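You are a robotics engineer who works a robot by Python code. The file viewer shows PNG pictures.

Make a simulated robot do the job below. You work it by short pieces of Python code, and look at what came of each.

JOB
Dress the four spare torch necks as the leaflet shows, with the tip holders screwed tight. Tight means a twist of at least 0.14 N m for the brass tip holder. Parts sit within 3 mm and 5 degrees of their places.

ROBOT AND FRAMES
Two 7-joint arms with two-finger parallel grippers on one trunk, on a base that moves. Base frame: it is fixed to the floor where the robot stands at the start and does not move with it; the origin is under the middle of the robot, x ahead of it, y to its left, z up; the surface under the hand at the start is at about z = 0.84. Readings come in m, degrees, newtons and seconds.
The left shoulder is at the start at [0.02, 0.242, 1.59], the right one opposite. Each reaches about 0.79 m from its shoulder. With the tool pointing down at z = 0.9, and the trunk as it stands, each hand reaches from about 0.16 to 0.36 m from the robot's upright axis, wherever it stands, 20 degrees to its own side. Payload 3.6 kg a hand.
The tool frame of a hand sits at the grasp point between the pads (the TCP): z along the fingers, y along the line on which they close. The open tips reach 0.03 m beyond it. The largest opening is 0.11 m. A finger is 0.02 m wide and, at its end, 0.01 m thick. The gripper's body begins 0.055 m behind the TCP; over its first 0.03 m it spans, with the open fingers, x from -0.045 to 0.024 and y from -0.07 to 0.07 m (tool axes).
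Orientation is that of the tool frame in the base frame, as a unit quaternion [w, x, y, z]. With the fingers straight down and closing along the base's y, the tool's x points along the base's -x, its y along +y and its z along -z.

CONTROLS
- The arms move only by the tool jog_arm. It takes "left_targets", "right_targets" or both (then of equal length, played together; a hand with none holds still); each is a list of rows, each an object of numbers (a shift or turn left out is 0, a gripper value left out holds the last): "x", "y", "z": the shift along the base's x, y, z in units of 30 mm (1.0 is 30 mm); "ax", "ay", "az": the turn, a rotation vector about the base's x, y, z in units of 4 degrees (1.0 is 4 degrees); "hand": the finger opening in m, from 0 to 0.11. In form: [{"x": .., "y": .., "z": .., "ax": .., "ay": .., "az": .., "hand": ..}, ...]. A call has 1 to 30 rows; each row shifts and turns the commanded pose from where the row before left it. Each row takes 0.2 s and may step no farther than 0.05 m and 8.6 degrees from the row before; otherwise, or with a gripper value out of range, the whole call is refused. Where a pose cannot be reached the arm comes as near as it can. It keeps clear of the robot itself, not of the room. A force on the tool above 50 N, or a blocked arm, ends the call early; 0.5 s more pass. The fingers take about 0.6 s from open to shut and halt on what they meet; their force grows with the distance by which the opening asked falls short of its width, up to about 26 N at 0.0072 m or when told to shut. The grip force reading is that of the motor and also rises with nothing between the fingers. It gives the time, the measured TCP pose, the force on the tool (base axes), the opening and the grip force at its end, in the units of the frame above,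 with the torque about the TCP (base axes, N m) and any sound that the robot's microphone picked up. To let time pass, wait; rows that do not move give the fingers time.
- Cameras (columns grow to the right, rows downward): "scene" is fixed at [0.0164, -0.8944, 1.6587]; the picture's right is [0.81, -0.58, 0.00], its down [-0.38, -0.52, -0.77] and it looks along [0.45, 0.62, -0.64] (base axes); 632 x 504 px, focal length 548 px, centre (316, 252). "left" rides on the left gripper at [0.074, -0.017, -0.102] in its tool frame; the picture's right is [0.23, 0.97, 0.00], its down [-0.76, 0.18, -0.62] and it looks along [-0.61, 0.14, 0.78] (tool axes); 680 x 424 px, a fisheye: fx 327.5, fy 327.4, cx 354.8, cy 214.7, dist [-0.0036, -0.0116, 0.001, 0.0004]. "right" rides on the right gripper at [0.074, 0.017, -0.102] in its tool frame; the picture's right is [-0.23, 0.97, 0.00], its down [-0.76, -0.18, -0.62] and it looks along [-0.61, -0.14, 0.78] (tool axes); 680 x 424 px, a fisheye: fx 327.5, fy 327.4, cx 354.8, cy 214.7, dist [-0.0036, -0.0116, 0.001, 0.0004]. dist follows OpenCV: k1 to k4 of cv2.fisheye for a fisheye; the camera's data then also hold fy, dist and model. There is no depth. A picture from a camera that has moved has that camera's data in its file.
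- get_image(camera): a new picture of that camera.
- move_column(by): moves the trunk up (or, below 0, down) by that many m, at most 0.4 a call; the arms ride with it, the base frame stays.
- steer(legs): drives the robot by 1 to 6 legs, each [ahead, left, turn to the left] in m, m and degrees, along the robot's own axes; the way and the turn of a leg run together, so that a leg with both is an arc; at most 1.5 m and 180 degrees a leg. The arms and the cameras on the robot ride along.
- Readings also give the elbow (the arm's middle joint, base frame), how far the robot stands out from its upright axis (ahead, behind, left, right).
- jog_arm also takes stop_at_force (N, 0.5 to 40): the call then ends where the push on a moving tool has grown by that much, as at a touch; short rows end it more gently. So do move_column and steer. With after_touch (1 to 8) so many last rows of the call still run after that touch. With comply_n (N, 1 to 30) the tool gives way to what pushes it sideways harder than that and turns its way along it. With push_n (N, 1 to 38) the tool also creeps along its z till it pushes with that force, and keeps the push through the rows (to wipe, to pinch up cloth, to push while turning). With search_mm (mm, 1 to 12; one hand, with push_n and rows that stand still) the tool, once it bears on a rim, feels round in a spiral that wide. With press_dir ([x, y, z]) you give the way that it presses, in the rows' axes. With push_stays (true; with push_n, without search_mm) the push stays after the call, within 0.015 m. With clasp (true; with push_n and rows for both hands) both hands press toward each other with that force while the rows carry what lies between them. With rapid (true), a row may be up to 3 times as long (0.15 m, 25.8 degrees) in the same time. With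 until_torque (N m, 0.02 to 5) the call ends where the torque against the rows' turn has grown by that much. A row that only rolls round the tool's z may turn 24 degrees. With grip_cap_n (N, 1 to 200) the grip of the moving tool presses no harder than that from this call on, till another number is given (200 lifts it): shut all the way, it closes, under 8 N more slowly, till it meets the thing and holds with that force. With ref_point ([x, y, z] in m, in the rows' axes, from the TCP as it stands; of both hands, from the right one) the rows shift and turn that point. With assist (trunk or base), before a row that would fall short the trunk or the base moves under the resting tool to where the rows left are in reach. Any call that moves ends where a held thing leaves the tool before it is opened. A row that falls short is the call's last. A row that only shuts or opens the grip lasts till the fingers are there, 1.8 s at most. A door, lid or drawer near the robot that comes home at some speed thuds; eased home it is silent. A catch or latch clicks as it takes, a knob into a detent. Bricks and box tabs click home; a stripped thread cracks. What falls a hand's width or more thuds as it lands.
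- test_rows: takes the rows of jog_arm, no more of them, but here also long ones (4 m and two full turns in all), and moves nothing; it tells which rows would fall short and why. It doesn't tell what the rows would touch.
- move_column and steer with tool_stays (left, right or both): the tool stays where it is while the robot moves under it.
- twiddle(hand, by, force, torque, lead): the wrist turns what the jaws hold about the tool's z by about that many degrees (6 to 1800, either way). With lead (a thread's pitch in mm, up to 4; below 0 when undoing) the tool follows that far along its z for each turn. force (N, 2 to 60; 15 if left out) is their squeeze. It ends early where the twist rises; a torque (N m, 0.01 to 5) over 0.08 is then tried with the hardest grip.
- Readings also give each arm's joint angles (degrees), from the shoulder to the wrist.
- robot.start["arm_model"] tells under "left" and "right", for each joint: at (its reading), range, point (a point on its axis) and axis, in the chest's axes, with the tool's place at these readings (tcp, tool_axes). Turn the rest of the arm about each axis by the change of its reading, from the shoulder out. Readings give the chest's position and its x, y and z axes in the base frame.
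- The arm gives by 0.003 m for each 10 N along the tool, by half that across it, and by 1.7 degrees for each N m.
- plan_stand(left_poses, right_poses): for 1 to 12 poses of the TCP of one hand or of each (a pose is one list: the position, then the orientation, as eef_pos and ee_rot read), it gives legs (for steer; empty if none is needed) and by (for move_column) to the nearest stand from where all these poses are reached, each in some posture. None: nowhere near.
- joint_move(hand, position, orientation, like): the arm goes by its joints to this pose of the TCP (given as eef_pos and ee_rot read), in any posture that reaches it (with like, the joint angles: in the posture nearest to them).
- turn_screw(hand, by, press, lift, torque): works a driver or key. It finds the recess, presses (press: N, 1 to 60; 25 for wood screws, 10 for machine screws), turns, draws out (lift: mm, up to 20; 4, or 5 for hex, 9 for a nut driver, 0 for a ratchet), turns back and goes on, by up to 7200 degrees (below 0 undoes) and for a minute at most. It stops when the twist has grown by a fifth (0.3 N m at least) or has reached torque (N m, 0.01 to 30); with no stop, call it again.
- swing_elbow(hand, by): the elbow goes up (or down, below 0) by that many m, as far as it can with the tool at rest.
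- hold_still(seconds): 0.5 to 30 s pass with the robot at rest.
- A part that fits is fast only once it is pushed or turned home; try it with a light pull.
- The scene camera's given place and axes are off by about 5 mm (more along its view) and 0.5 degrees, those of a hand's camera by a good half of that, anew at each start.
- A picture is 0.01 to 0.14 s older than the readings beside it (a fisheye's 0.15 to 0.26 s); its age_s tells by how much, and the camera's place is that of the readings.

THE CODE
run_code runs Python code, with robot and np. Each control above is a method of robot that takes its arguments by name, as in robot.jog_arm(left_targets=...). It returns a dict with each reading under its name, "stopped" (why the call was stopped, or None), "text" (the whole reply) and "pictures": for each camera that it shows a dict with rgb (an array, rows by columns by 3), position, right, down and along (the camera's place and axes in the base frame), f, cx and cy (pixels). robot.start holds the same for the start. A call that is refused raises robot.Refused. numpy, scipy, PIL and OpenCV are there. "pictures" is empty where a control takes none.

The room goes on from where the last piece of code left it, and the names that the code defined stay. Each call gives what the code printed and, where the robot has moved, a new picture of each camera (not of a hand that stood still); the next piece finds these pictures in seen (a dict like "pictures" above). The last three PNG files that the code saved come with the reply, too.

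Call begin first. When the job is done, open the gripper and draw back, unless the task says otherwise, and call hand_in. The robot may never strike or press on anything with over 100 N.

Request:
begin()

```text
The code runs in /workdir/runs/start0.
clock: 0.0
left_eef_pos: [0.4123, 0.0146, 1.2201]
left_ee_rot: [0.0, 0.0, 1.0, 0.0]
left_contact_force: [-0.1, 1.0, 0.3]
left_ft_torque: [0.01, 0.0, 0.0]
left_grip_width: 0.11
left_grasp_force: 0.0
left_joint angles: [27.3, -9.8, -32.0, 83.8, 65.6, -145.9, 93.9]
left_elbow: [0.1795, 0.1771, 1.3294]
right_eef_pos: [0.3189, -0.2597, 1.1812]
right_ee_rot: [0.0, 0.0, 1.0, 0.0]
right_contact_force: [0.2, 0.5, -0.4]
right_ft_torque: [0.0, 0.0, 0.03]
right_grip_width: 0.1099
right_grasp_force: 0.0
right_joint angles: [-0.4, 14.1, -6.7, 115.3, 75.0, -147.6, 72.8]
right_elbow: [0.047, -0.3139, 1.2862]
trunk travel left (down, up): [-0.703, 0.06]
robot x, y, heading: [0.0006, 0.0022, 0.4]
stands out: [0.462, 0.27, 0.303, 0.374]
chest position: [0.0007, 0.0002, 1.5905]
chest axes: [[1.0, 0.0, -0.0013], [0.0, 1.0, 0.0001], [0.0013, -0.0001, 1.0]]
at 0 s; pictures: scene, right, left
```

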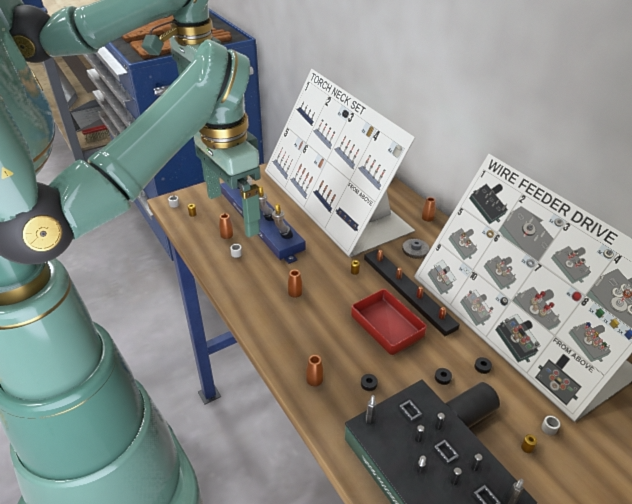

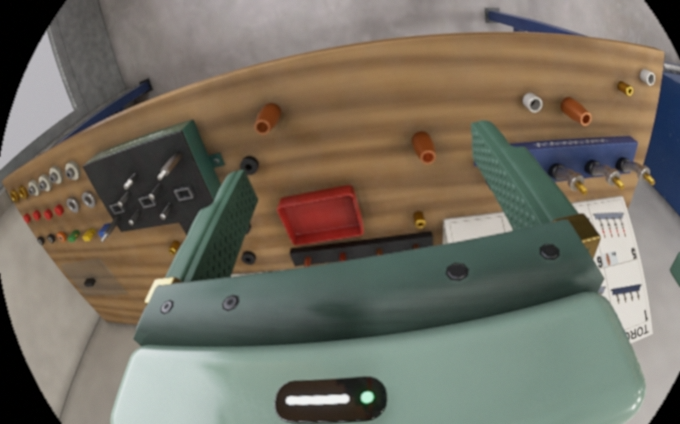

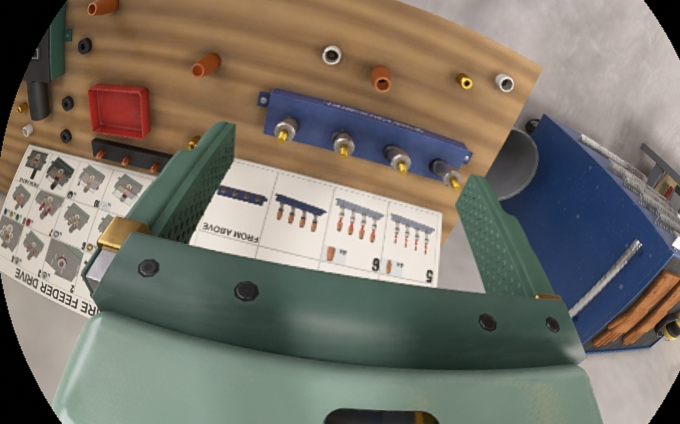

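```python
from PIL import Image
import cv2, json
s=robot.start
print(s.keys())
for k,v in s['pictures'].items():
    print(k,{a:(b if a!='rgb' else b.shape) for a,b in v.items()})
print(s['arm_model'])
im=Image.fromarray(s['pictures']['scene']['rgb'])
im.crop((130,40,470,330)).resize((1360,1160),Image.LANCZOS).save('a.png')
im=Image.fromarray(s['pictures']['left']['rgb'])
im.crop((160,20,560,320)).rotate(180).resize((1400,1050),Image.LANCZOS).save('b.png')
```

```text
dict_keys(['stopped', 'text', 'clock', 'left_eef_pos', 'left_ee_rot', 'left_contact_force', 'left_ft_torque', 'left_grip_width', 'left_grasp_force', 'left_joint angles', 'left_elbow', 'right_eef_pos', 'right_ee_rot', 'right_contact_force', 'right_ft_torque', 'right_grip_width', 'right_grasp_force', 'right_joint angles', 'right_elbow', 'trunk travel left (down, up)', 'robot x, y, heading', 'stands out', 'chest position', 'chest axes', 'pictures', 'arm_model'])
scene {'position': array([ 0.0164, -0.8944,  1.6587]), 'right': array([ 0.8123, -0.5833,  0.    ]), 'down': array([-0.3756, -0.5231, -0.765 ]), 'along': array([ 0.4462,  0.6214, -0.644 ]), 'f': 548.0, 'cx': 316.0, 'cy': 252.0, 'age_s': 0.119, 'rgb': (504, 632, 3)}
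right {'position': array([ 0.2456, -0.2434,  1.2824]), 'right': array([ 0.2256,  0.9742, -0.0021]), 'down': array([ 0.7616, -0.175 ,  0.6239]), 'along': array([ 0.6074, -0.1424, -0.7815]), 'f': 327.5, 'cx': 354.8, 'cy': 214.7, 'fy': 327.4, 'dist': array([-0.0036, -0.0116,  0.001 ,  0.0004]), 'model': 'fisheye', 'age_s': 0.231, 'rgb': (424, 680, 3)}
left {'position': array([ 0.3368, -0.0024,  1.3223]), 'right': array([-0.2262,  0.9741,  0.0013]), 'down': array([0.7627, 0.1763, 0.6223]), 'along': array([ 0.6059,  0.1418, -0.7828]), 'f': 327.5, 'cx': 354.8, 'cy': 214.7, 'fy': 327.4, 'dist': array([-0.0036, -0.0116,  0.001 ,  0.0004]), 'model': 'fisheye', 'age_s': 0.201, 'rgb': (424, 680, 3)}
{'left': {'at': [27.34, -9.81, -31.97, 83.76, 65.59, -145.95, 93.86], 'range': [[-66.0, 170.0], [-23.0, 147.0], [-147.0, 147.0], [2.0, 144.0], [-164.0, 164.0], [-164.0, 164.0], [-172.0, 172.0]], 'point': [[0.0195, 0.1739, 0.0002], [0.0195, 0.2419, 0.0002], [0.0619, 0.2259, -0.0817], [0.1816, 0.1735, -0.2591], [0.2622, 0.1207, -0.2517], [0.4104, 0.0155, -0.1788], [0.4105, 0.0155, -0.2338]], 'axis': [[0.0, -1.0, 0.0001], [0.8882, 0.0001, 0.4595], [-0.4528, 0.1705, 0.8752], [-0.5367, -0.8359, -0.1148], [-0.7569, 0.5372, -0.3721], [-0.8646, 0.0585, 0.499], [-0.0013, 0.0001, 1.0]], 'slides': [False, False, False, False, False, False, False], 'tcp': [0.4107, 0.0155, -0.3688], 'tool_axes': [[-1.0, 0.0, -0.0013], [0.0, 1.0, -0.0001], [0.0013, -0.0001, -1.0]]}, 'right': {'at': [-0.36, 14.1, -6.68, 115.34, 75.01, -147.63, 72.77], 'range': [[-66.0, 170.0], [-23.0, 147.0], [-147.0, 147.0], [2.0, 144.0], [-164.0, 164.0], [-164.0, 164.0], [-172.0, 172.0]], 'point': [[0.0195, -0.1735, 0.0003], [0.0195, -0.2415, 0.0003], [0.019, -0.2644, -0.0905], [0.0467, -0.3143, -0.3033], [0.1419, -0.3003, -0.2939],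 [0.3181, -0.2599, -0.2187], [0.3182, -0.2599, -0.2737]], 'axis': [[0.0, -1.0, 0.0001], [-1.0, 0.0, 0.006], [-0.0058, -0.2438, -0.9698], [0.1177, -0.9632, 0.2414], [0.8999, 0.2063, 0.3841], [0.8276, -0.2565, -0.4992], [0.0011, -0.0002, -1.0]], 'slides': [False, False, False, False, False, False, False], 'tcp': [0.3183, -0.26, -0.4087], 'tool_axes': [[-1.0, 0.0, -0.0011], [0.0, 1.0, -0.0002], [0.0011, -0.0002, -1.0]]}}
at 0 s; pictures: a.png, b.png
```

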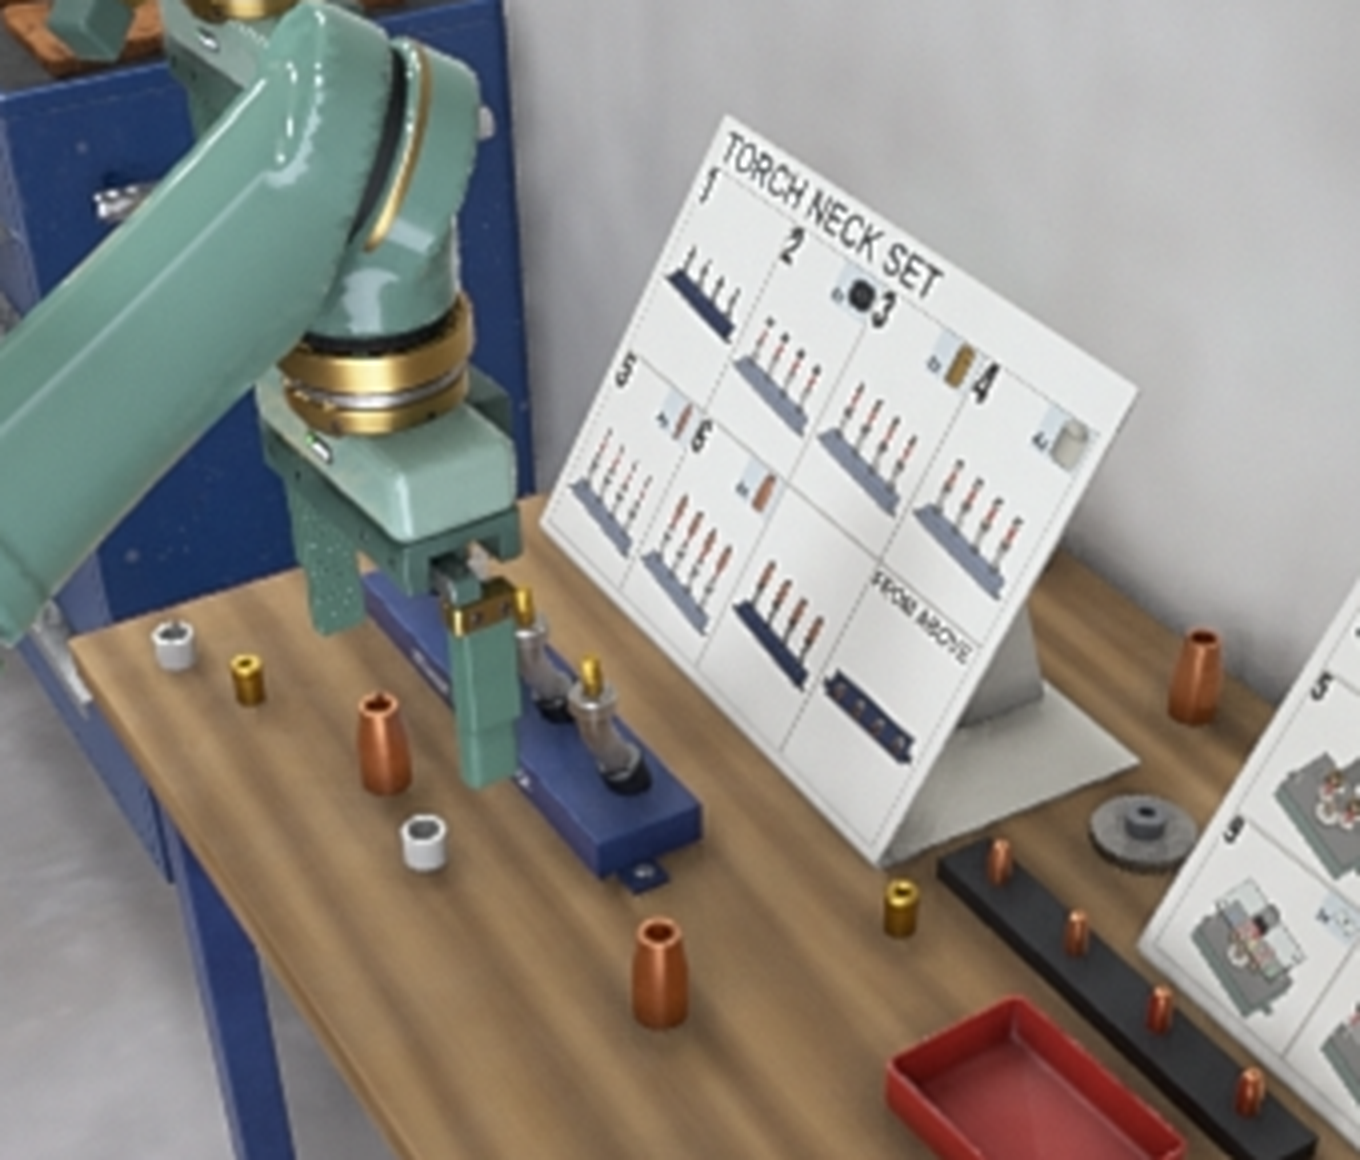

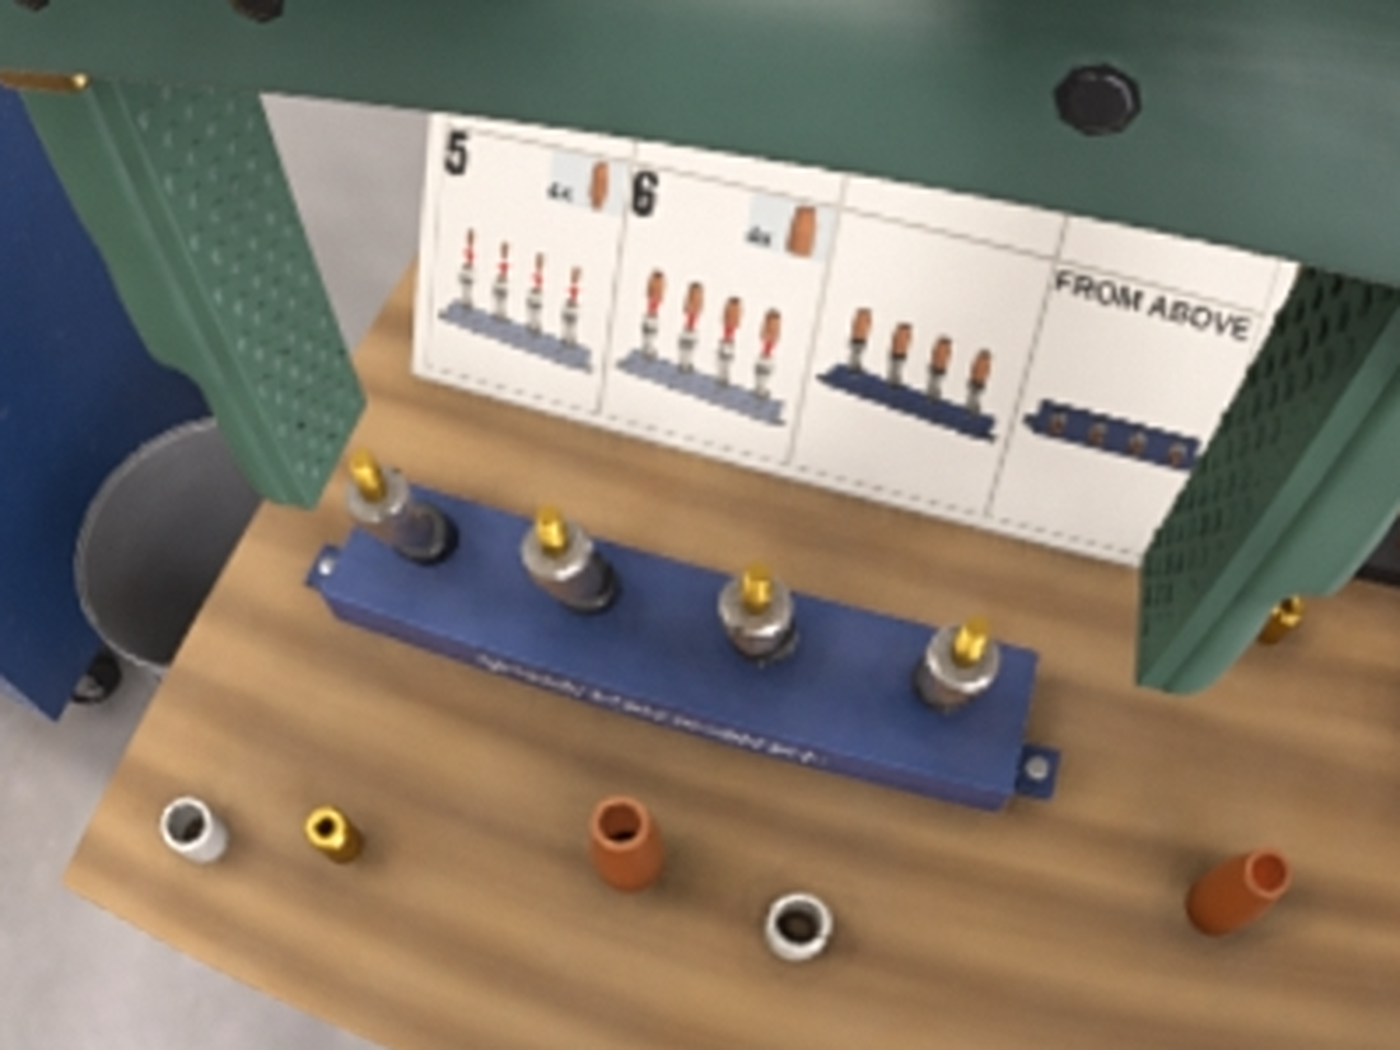

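```python
from scipy.spatial.transform import Rotation as Rot
np.set_printoptions(precision=4,suppress=True,linewidth=160)
def ray(p,u,v):
    if p.get('model')=='fisheye':
        x=(u-p['cx'])/p['f']; y=(v-p['cy'])/p['fy']
        td=np.hypot(x,y); k=p['dist']; th=td
        for _ in range(10):
            t2=th*th
            f=th*(1+k[0]*t2+k[1]*t2**2+k[2]*t2**3+k[3]*t2**4)-td
            df=1+3*k[0]*t2+5*k[1]*t2**2+7*k[2]*t2**3+9*k[3]*t2**4
            th-=f/df
        s=np.sin(th)/td if td>1e-9 else 1
        c=np.array([x*s,y*s,np.cos(th)])
    else:
        c=np.array([(u-p['cx'])/p['f'],(v-p['cy'])/p['f'],1.0]); c/=np.linalg.norm(c)
    d=c[0]*np.array(p['right'])+c[1]*np.array(p['down'])+c[2]*np.array(p['along'])
    return np.array(p['position']),d/np.linalg.norm(d)
def onz(p,u,v,z):
    o,d=ray(p,u,v); return o+d*(z-o[2])/d[2]
def proj(p,P):
    P=np.asarray(P,float); q=P-np.array(p['position'])
    x=q@np.array(p['right']); y=q@np.array(p['down']); z=q@np.array(p['along'])
    if p.get('model')=='fisheye':
        r=np.hypot(x,y); th=np.arctan2(r,z); k=p['dist']; t2=th*th
        td=th*(1+k[0]*t2+k[1]*t2**2+k[2]*t2**3+k[3]*t2**4)
        s=td/np.maximum(r,1e-12)
        return np.stack([p['cx']+p['f']*x*s,p['cy']+p['fy']*y*s],-1)
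    return np.stack([p['cx']+p['f']*x/z,p['cy']+p['f']*y/z],-1)
def tri(obs):
    A=np.zeros((3,3)); b=np.zeros(3); rs=[]
    for p,u,v in obs:
        o,d=ray(p,u,v); M=np.eye(3)-np.outer(d,d); A+=M; b+=M@o; rs.append((o,M))
    X=np.linalg.solve(A,b)
    return X,[float(np.linalg.norm(M@(X-o))) for o,M in rs]
def rect(p,center,w=900,h=700,fov=50,up=(0,0,1)):
    # pinhole view looking at a 3D point
    o=np.array(p['position']); a=np.array(center)-o; a/=np.linalg.norm(a)
    r=np.cross(a,up); r/=np.linalg.norm(r); d=np.cross(a,r)
    f=w/2/np.tan(np.radians(fov/2))
    uu,vv=np.meshgrid(np.arange(w),np.arange(h))
    P=o+a+((uu-w/2)/f)[...,None]*r+((vv-h/2)/f)[...,None]*d
    m=proj(p,P).astype(np.float32)
    img=cv2.remap(p['rgb'],m[...,0],m[...,1],cv2.INTER_CUBIC)
    return dict(rgb=img,position=o,right=r,down=d,along=a,f=f,cx=w/2,cy=h/2)
def save(img,name):
    if isinstance(img,dict): img=img['rgb']
    Image.fromarray(img).save(name)
S0=s['pictures']
sc=S0['scene']
for n,(u,v) in dict(white1=(173,205),brass1=(192,214),noz1=(226,235),white2=(236,255),noz2=(295,293),brass2=(355,272),noz3=(315,382),blk1=(369,384),blk2=(443,378),blk3=(483,367),noz4=(428,218),white3=(550,429),brass3=(529,448),gear=(415,248),leafL=(265,171),leafR=(350,256),corner=(148,199),tip1=(380,260),tip4=(443,318)).items():
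    print(n,onz(sc,u,v,0.84))
L=S0['left']
print(tri([(L,331,55),(sc,236,247)]))
print(tri([(L,505,83),(sc,173,198)]))
print(tri([(L,283,137),(sc,277.5,205)]))
```

```text
white1 [0.3935 0.2641 0.84  ]
brass1 [0.416  0.1996 0.84  ]
noz1 [0.4446 0.0737 0.84  ]
white2 [ 0.4276 -0.0056  0.84  ]
noz2 [ 0.4682 -0.1885  0.84  ]
brass2 [ 0.6138 -0.2111  0.84  ]
noz3 [ 0.3691 -0.4001  0.84  ]
blk1 [ 0.4457 -0.4605  0.84  ]
blk2 [ 0.5637 -0.529   0.84  ]
blk3 [ 0.6421 -0.5547  0.84  ]
noz4 [ 0.8886 -0.1606  0.84  ]
white3 [ 0.6336 -0.7076  0.84  ]
brass3 [ 0.5763 -0.7092  0.84  ]
gear [ 0.7803 -0.2278  0.84  ]
leafL [0.6735 0.2668 0.84  ]
leafR [ 0.6388 -0.1616  0.84  ]
corner [0.3518 0.3276 0.84  ]
tip1 [ 0.6857 -0.2126  0.84  ]
tip4 [ 0.6717 -0.4237  0.84  ]
(array([ 0.4255, -0.0144,  0.8707]), [0.00044599356470852386, 0.0004459935647085658])
(array([0.3903, 0.2364, 0.8788]), [0.002092037671024925, 0.0020920376710248582])
(array([ 0.5175, -0.0496,  0.967 ]), [0.0022699491685347585, 0.0022699491685347056])
at 0 s; pictures: none, as the robot has not moved
```

```python
ST=dict(robot.start)
def upd(r):
    for k,v in r.items():
        if k not in('pictures',): ST[k]=v
    return r
def q2R(q): return Rot.from_quat([q[1],q[2],q[3],q[0]])
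def R2q(R):
    x,y,z,w=R.as_quat(); return [w,x,y,z]
def pos(h): return np.array(ST[h+'_eef_pos'],float)
def rot(h): return q2R(ST[h+'_ee_rot'])
DOWN=q2R([0,0,1,0])
def ori(yaw=0,pitch=0,roll=0):
    # pitch>0: fingers tilt toward +x (forward) ; yaw about z applied last
    return Rot.from_euler('z',yaw,degrees=True)*Rot.from_euler('x',roll,degrees=True)*Rot.from_euler('y',-pitch,degrees=True)*DOWN
def mkrows(dp,rv,step=0.04,astep=7.5,hand=None,nmin=1):
    dp=np.asarray(dp,float); rv=np.asarray(rv,float)
    n=int(max(nmin,np.ceil(np.linalg.norm(dp)/step),np.ceil(np.linalg.norm(rv)/astep)))
    rows=[]
    for i in range(n):
        r=dict(x=dp[0]/n/0.03,y=dp[1]/n/0.03,z=dp[2]/n/0.03,ax=rv[0]/n/4,ay=rv[1]/n/4,az=rv[2]/n/4)
        r={k:float(v) for k,v in r.items()}
        if hand is not None: r['hand']=float(hand)
        rows.append(r)
    return rows
def brief(h,r=None):
    R=rot(h); z=R.apply([0,0,1]); x=R.apply([-1,0,0])
    print(h,'pos',pos(h),'z',z,'yaw %.1f'%np.degrees(np.arctan2(x[1],x[0])),'F',ST[h+'_contact_force'],'T',ST[h+'_ft_torque'],'w',ST[h+'_grip_width'],'g',ST[h+'_grasp_force'],'stop',ST.get('stopped'),'t',ST['clock'])
def jog(h,rows,**kw):
    r=None
    for i in range(0,len(rows),30):
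        r=upd(robot.jog_arm(**{h+'_targets':rows[i:i+30]},**kw))
        if r['stopped']: break
    return r
def delta(h,p=None,R=None):
    dp=np.zeros(3) if p is None else np.asarray(p,float)-pos(h)
    rv=np.zeros(3) if R is None else (R*rot(h).inv()).as_rotvec(degrees=True)
    return dp,rv
def move(h,p=None,R=None,step=0.04,astep=7.5,hand=None,quiet=False,**kw):
    dp,rv=delta(h,p,R)
    r=jog(h,mkrows(dp,rv,step,astep,hand),**kw)
    if not quiet: brief(h)
    return r
def test(h,p=None,R=None):
    dp,rv=delta(h,p,R)
    r=robot.test_rows(**{h+'_targets':mkrows(dp,rv,0.05,8.5)[:30]})
    print(r['text'])
def pic(c):
    r=robot.get_image(camera=c); return r['pictures'][c]
print(tri([(sc,311.5,69),(sc,311.5,69.01)]) if 0 else '')
test('left',[0.50,0.05,1.12],ori(0,45))
```

```text
every row is in reach
at 0 s; pictures: scene
```

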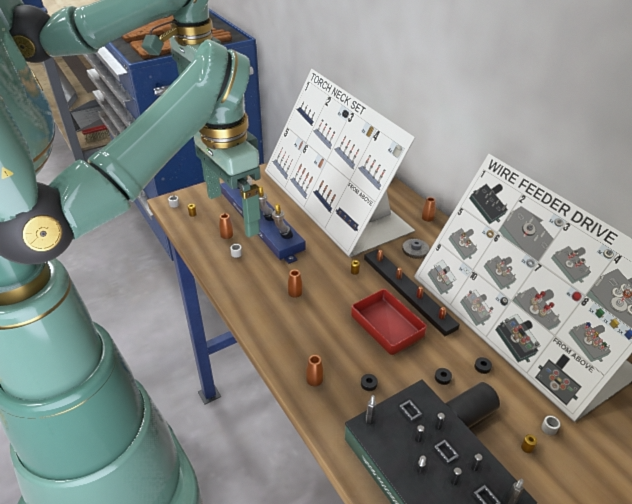

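```python
move('left',[0.55,0.05,1.16],ori(-8,45))
p=pic('left'); P1=p
save(rect(p,[0.69,0.04,0.98],1400,1100,80),'a.png')
```

```text
left pos [0.5491 0.052  1.1599] z [ 0.6962 -0.0946 -0.7116] yaw -8.0 F [0.0, 0.3, 0.9] T [0.02, 0.03, -0.01] w 0.11 g 0.1 stop None t 2.0
at 2 s; pictures: scene, left, a.png
```

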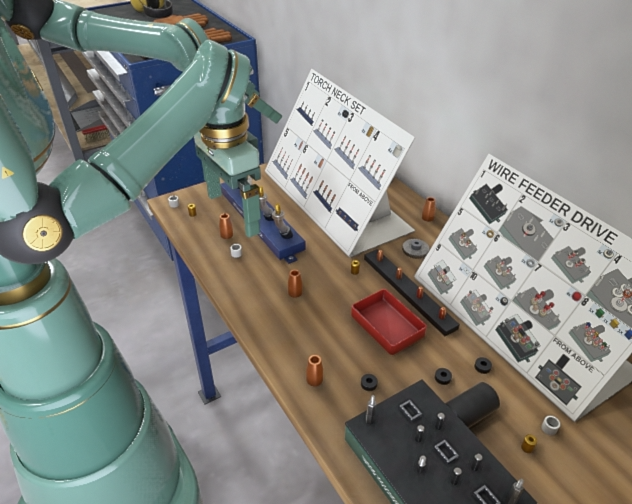

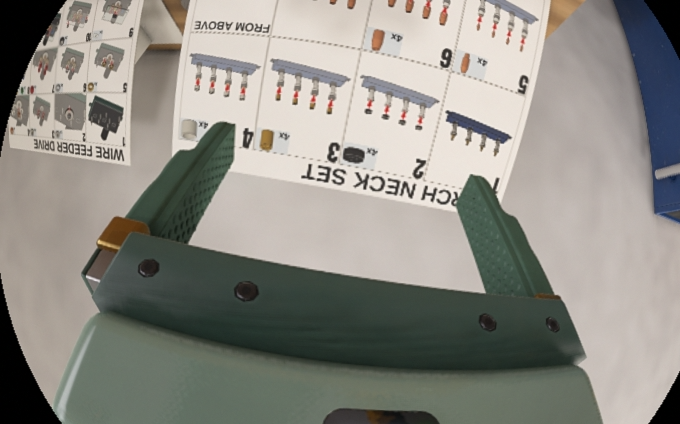

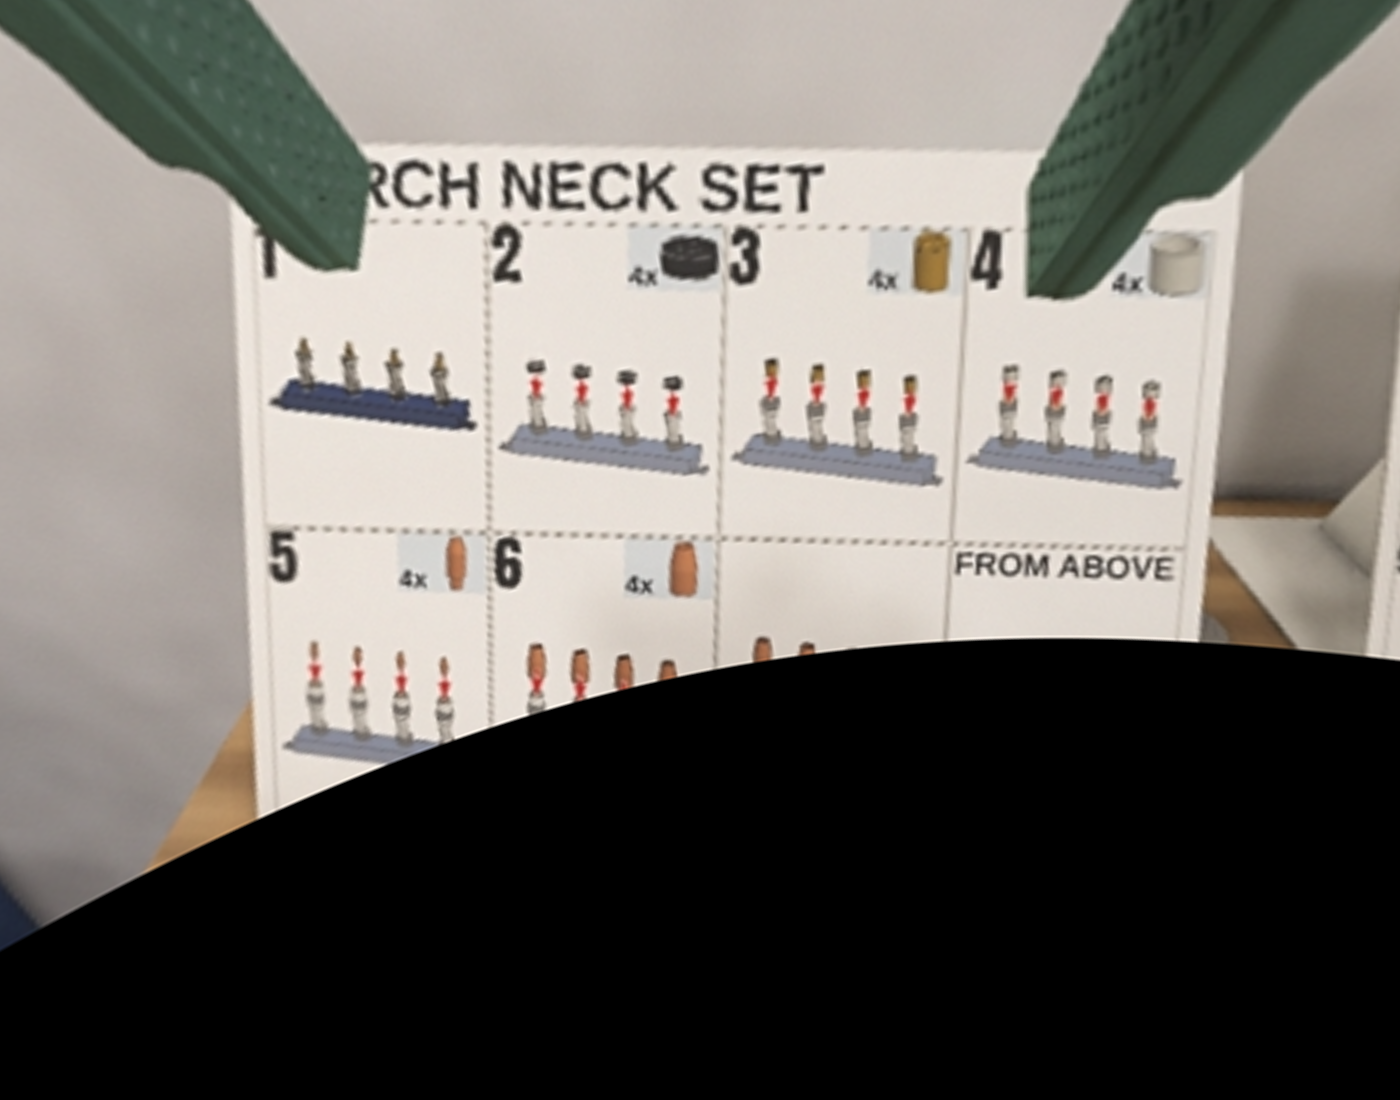

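```python
print('TR',tri([(P1,171,155),(sc,414.5,137)]))
print('TL',tri([(P1,497,221),(sc,311.5,69)]))
print('BL',tri([(L,441,213),(sc,265,171)]))
```

```text
TR (array([ 0.7777, -0.1833,  1.1035]), [0.005772706002235219, 0.005772706002234993])
TL (array([0.8151, 0.2375, 1.1087]), [0.0007779279181743632, 0.0007779279181745223])
BL (array([0.6539, 0.2335, 0.863 ]), [0.0008357781161285723, 0.0008357781161281747])
at 2 s; pictures: none, as the robot has not moved
```

```python
test('left',[0.66,0.0,1.10],ori(-10,40))
move('left',[0.66,0.0,1.10],ori(-10,40))
p=pic('left'); P2=p
save(rect(p,[0.745,-0.02,1.03],1500,900,85),'a.png')
```

```text
left hand would fall short: row 2, 3 (row 2: the arm is stretched; short by 0.012 m and 0.0 degrees; the last pose is in reach with the trunk moved by -0.25 m; with assist the robot looks for a place from which the rows are in reach)
left pos [0.6129 0.0208 1.1245] z [ 0.6648 -0.106  -0.7395] yaw -9.3 F [0.3, -0.3, -0.7] T [0.0, 0.01, -0.03] w 0.11 g 0.0 stop None t 3.5
at 3 s; pictures: scene, left, a.png
```

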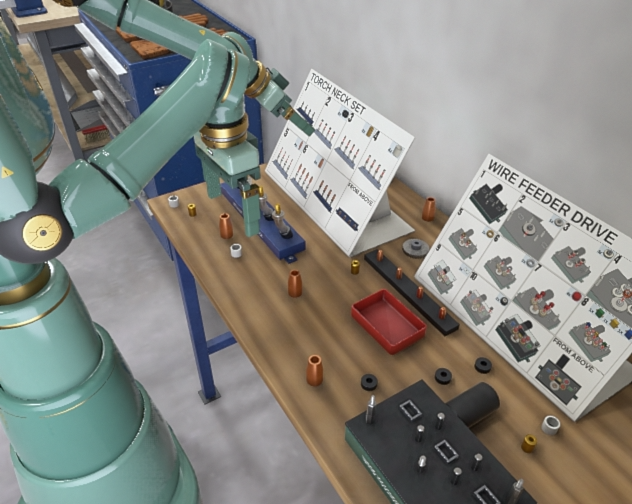

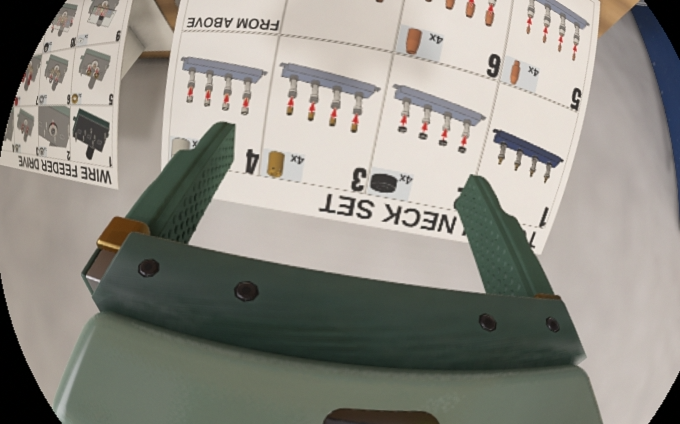

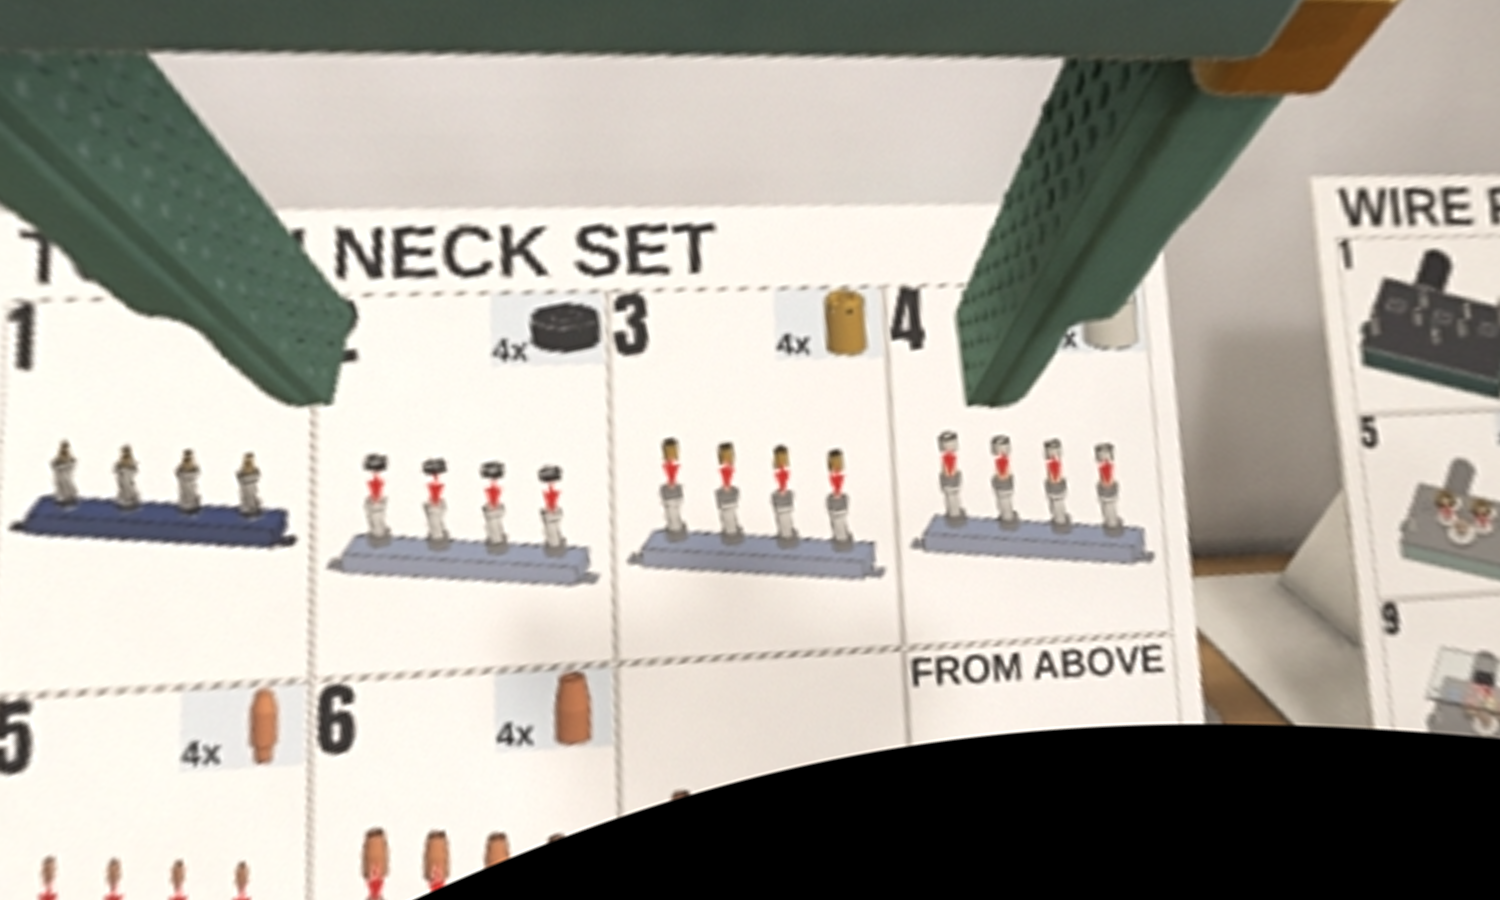

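```python
move('left',[0.48,0.12,1.18],ori(0,10))
move('right',[0.42,-0.30,1.18],ori(0,0))
r=upd(robot.move_column(by=-0.22,tool_stays='both'))
print(r['text'])
```

```text
left pos [0.4813 0.1188 1.1797] z [ 0.1734  0.0018 -0.9849] yaw -0.1 F [0.6, 0.9, -0.1] T [0.01, -0.01, 0.04] w 0.11 g 0.1 stop None t 5.8
right pos [ 0.4223 -0.3014  1.1797] z [-0.006  0.002 -1.   ] yaw 0.0 F [0.2, -0.3, -0.2] T [0.0, -0.03, -0.02] w 0.1099 g 0.0 stop None t 6.8
clock: 10.6
left_eef_pos: [0.4811, 0.1187, 1.1801]
left_ee_rot: [0.087, 0.001, 0.996, 0.001]
left_contact_force: [-0.7, 0.0, 0.1]
left_ft_torque: [-0.01, -0.02, 0.03]
left_grip_width: 0.11
left_grasp_force: 0.0
left_joint angles: [61.6, 20.6, -49.2, 99.4, 117.8, -153.4, 121.1]
left_elbow: [0.2989, 0.329, 1.2366]
right_eef_pos: [0.422, -0.3014, 1.1808]
right_ee_rot: [0.001, -0.001, 1.0, 0.001]
right_contact_force: [-0.4, -0.5, 0.5]
right_ft_torque: [0.04, -0.02, 0.01]
right_grip_width: 0.1099
right_grasp_force: 0.1
right_joint angles: [52.9, 49.3, -37.9, 109.6, 139.7, -156.9, 112.5]
right_elbow: [0.2115, -0.4657, 1.2549]
trunk travel left (down, up): [-0.483, 0.28]
robot x, y, heading: [0.0006, 0.0022, 0.4]
stands out: [0.515, 0.27, 0.404, 0.546]
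chest position: [0.0122, -0.0004, 1.3706]
chest axes: [[0.9994, 0.0, -0.0333], [0.0, 1.0, 0.0001], [0.0333, -0.0001, 0.9994]]
at 11 s; pictures: scene, right, left
```

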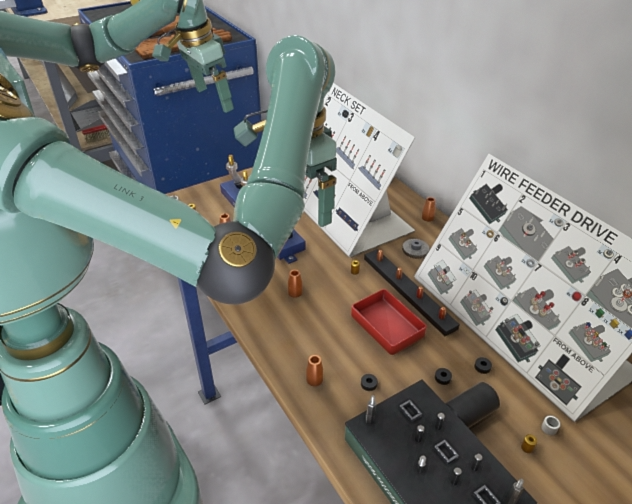

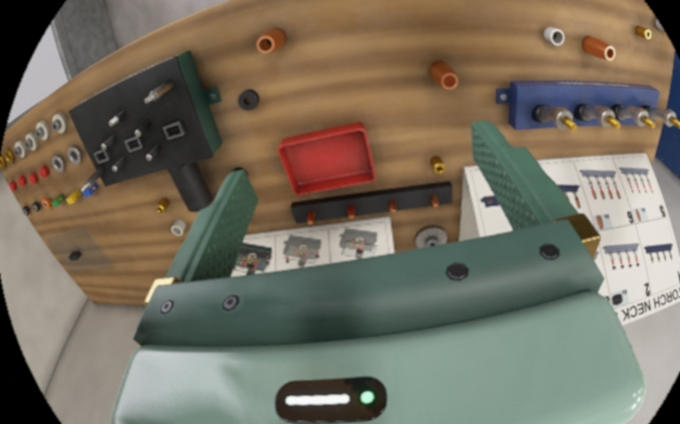

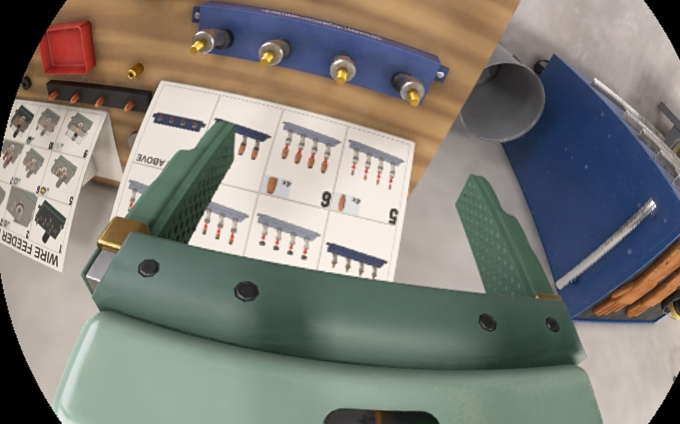

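```python
move('left',[0.63,0.03,1.04],ori(-10,28))
p=pic('left'); P3=p
save(rect(p,[0.68,0.02,0.93],1600,900,95),'a.png')
move('left',[0.68,0.06,1.09],ori(-10,36))
p=pic('left'); P4=p
save(rect(p,[0.75,0.03,1.03],1600,900,95),'b.png')
```

```text
left pos [0.6307 0.0326 1.0414] z [ 0.4584 -0.0836 -0.8848] yaw -10.1 F [-0.2, 0.5, 0.0] T [0.0, -0.02, -0.01] w 0.11 g 0.0 stop None t 12.3
left pos [0.6795 0.0574 1.0887] z [ 0.5809 -0.1044 -0.8073] yaw -9.5 F [0.1, 0.5, -0.2] T [-0.01, 0.04, -0.01] w 0.11 g 0.1 stop None t 13.4
at 13 s; pictures: scene, left, a.png, b.png
```

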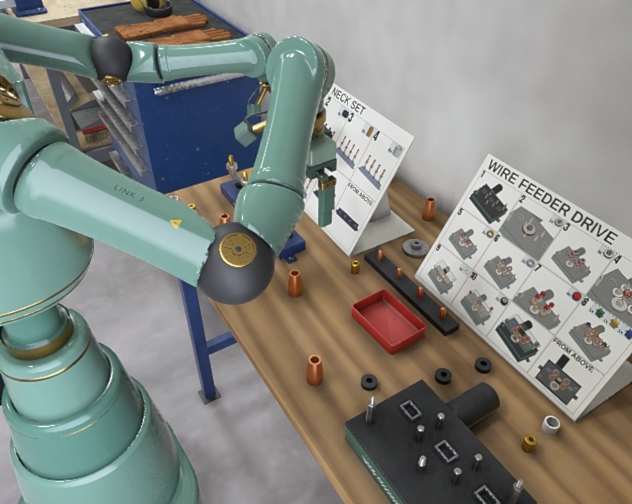

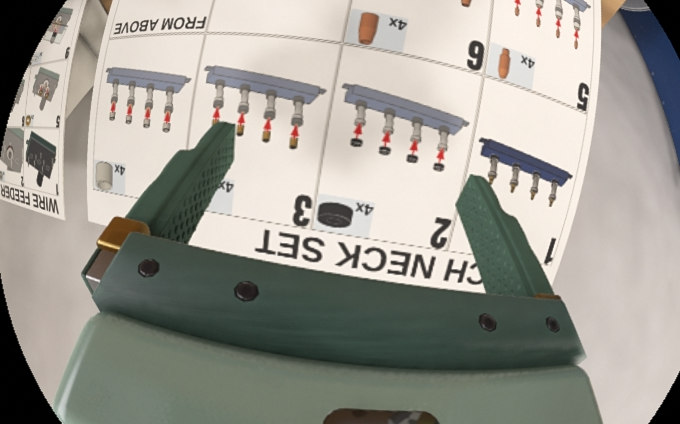

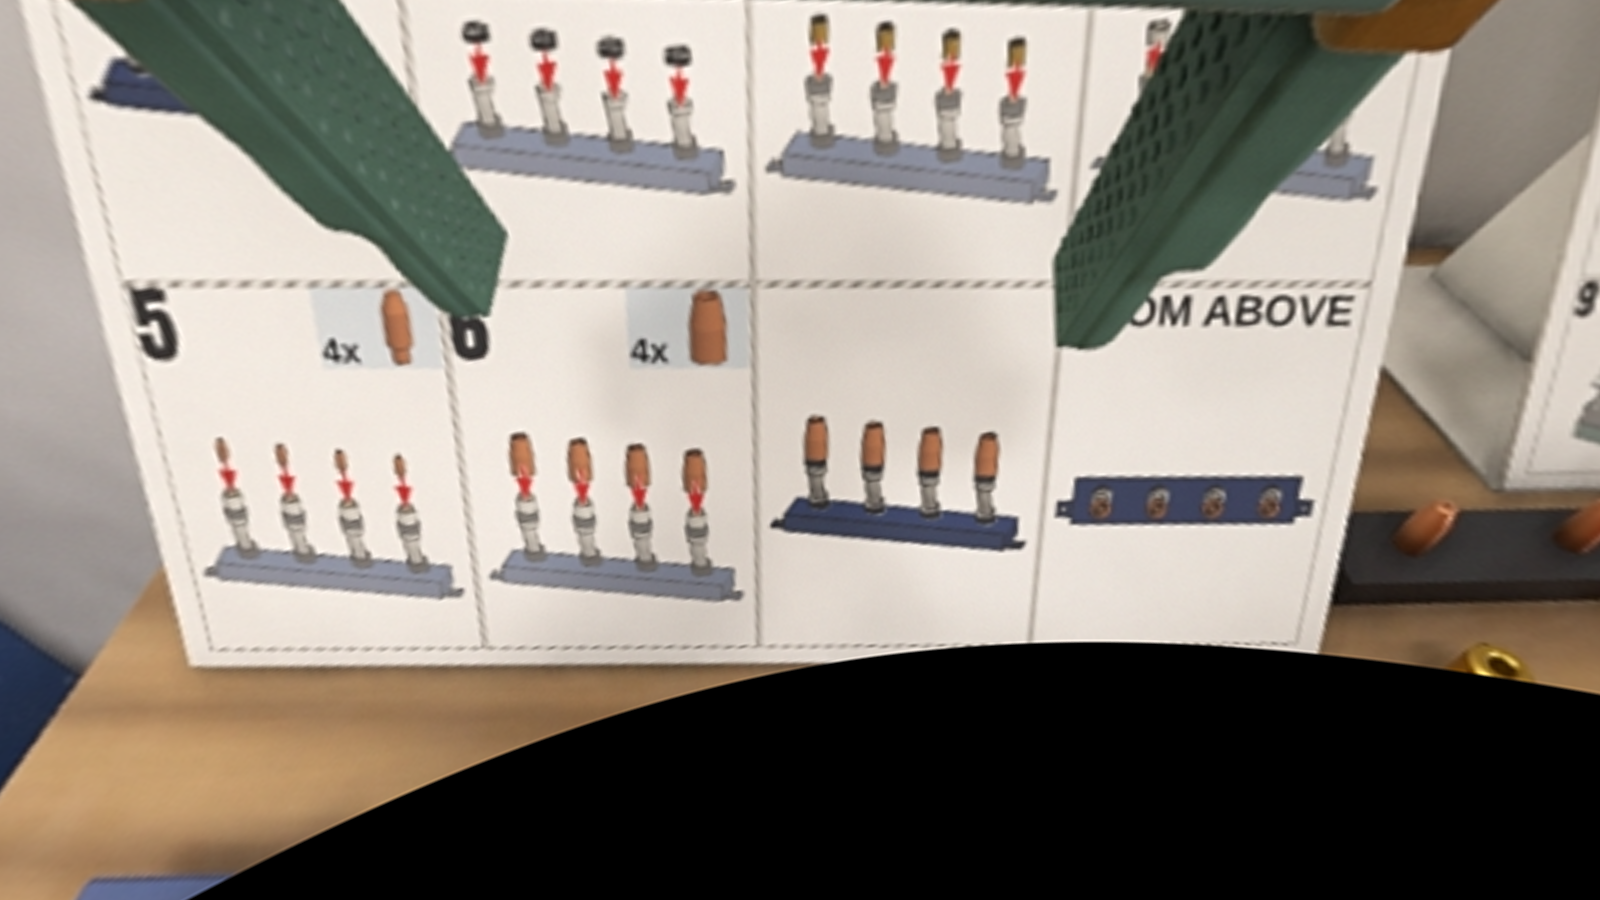

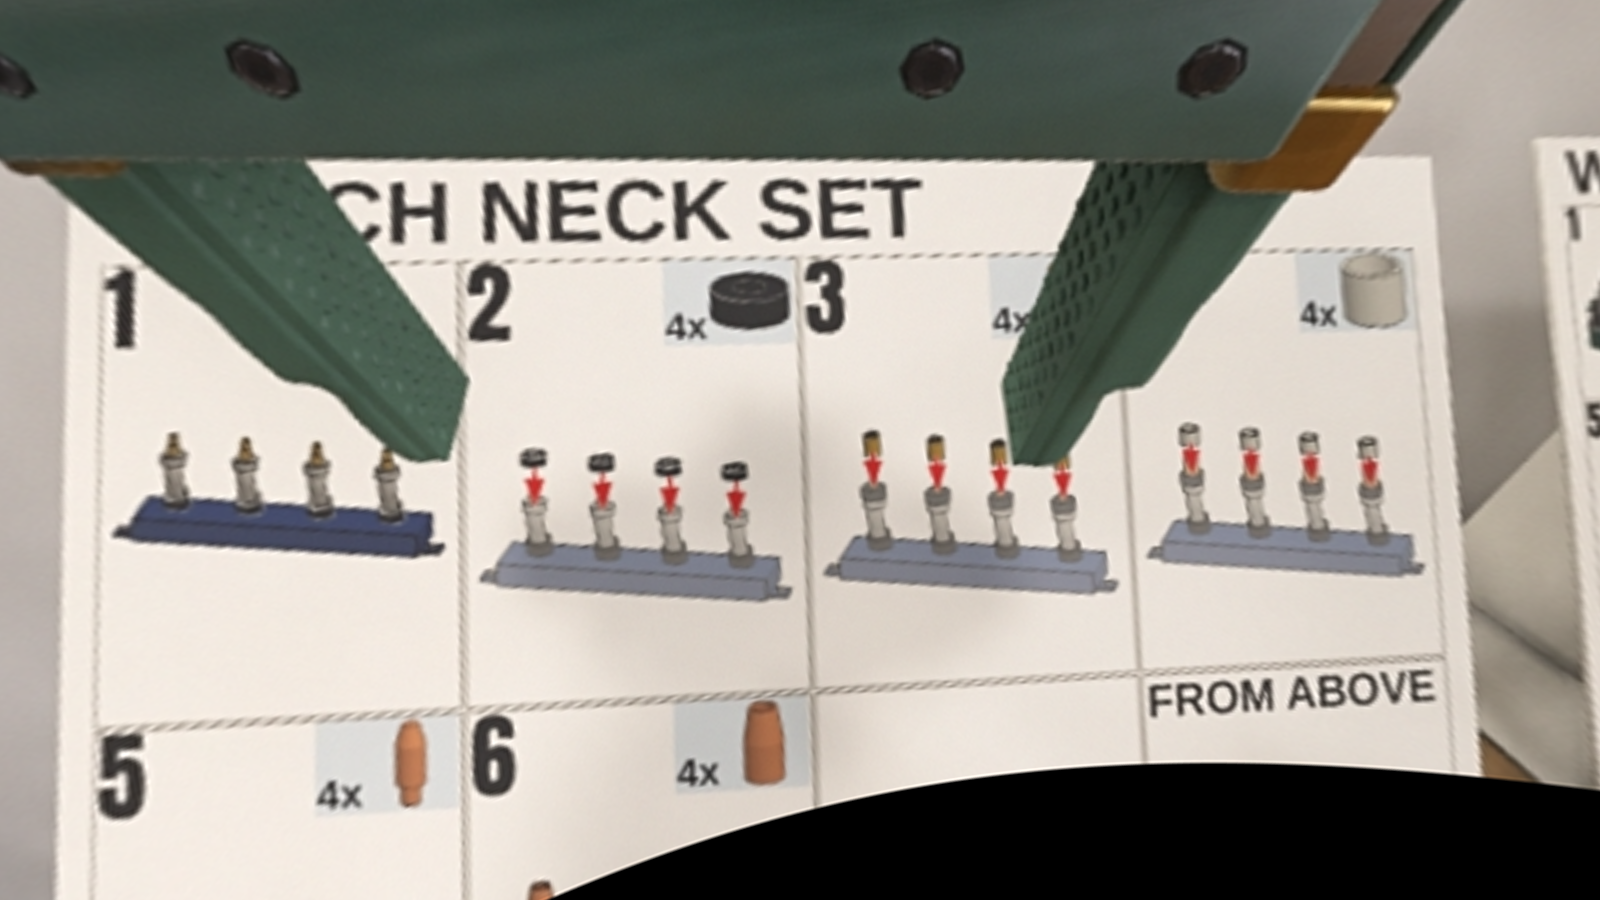

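```python
move('left',[0.50,0.08,1.10],ori(0,10))
move('left',[0.42,0.08,1.02],ori(-10,15))
p=pic('left'); P5=p
save(rect(p,[0.50,0.07,0.88],1600,900,95),'a.png')
```

```text
left pos [0.4992 0.0838 1.0996] z [ 0.1773 -0.0004 -0.9842] yaw -0.2 F [-0.3, -0.1, -0.4] T [0.03, 0.01, -0.02] w 0.11 g 0.1 stop None t 15.0
left pos [0.4198 0.0791 1.0182] z [ 0.2529 -0.0454 -0.9664] yaw -9.7 F [0.2, 0.0, -0.3] T [0.0, 0.03, 0.01] w 0.11 g 0.0 stop None t 16.0
at 16 s; pictures: scene, left, a.png
```

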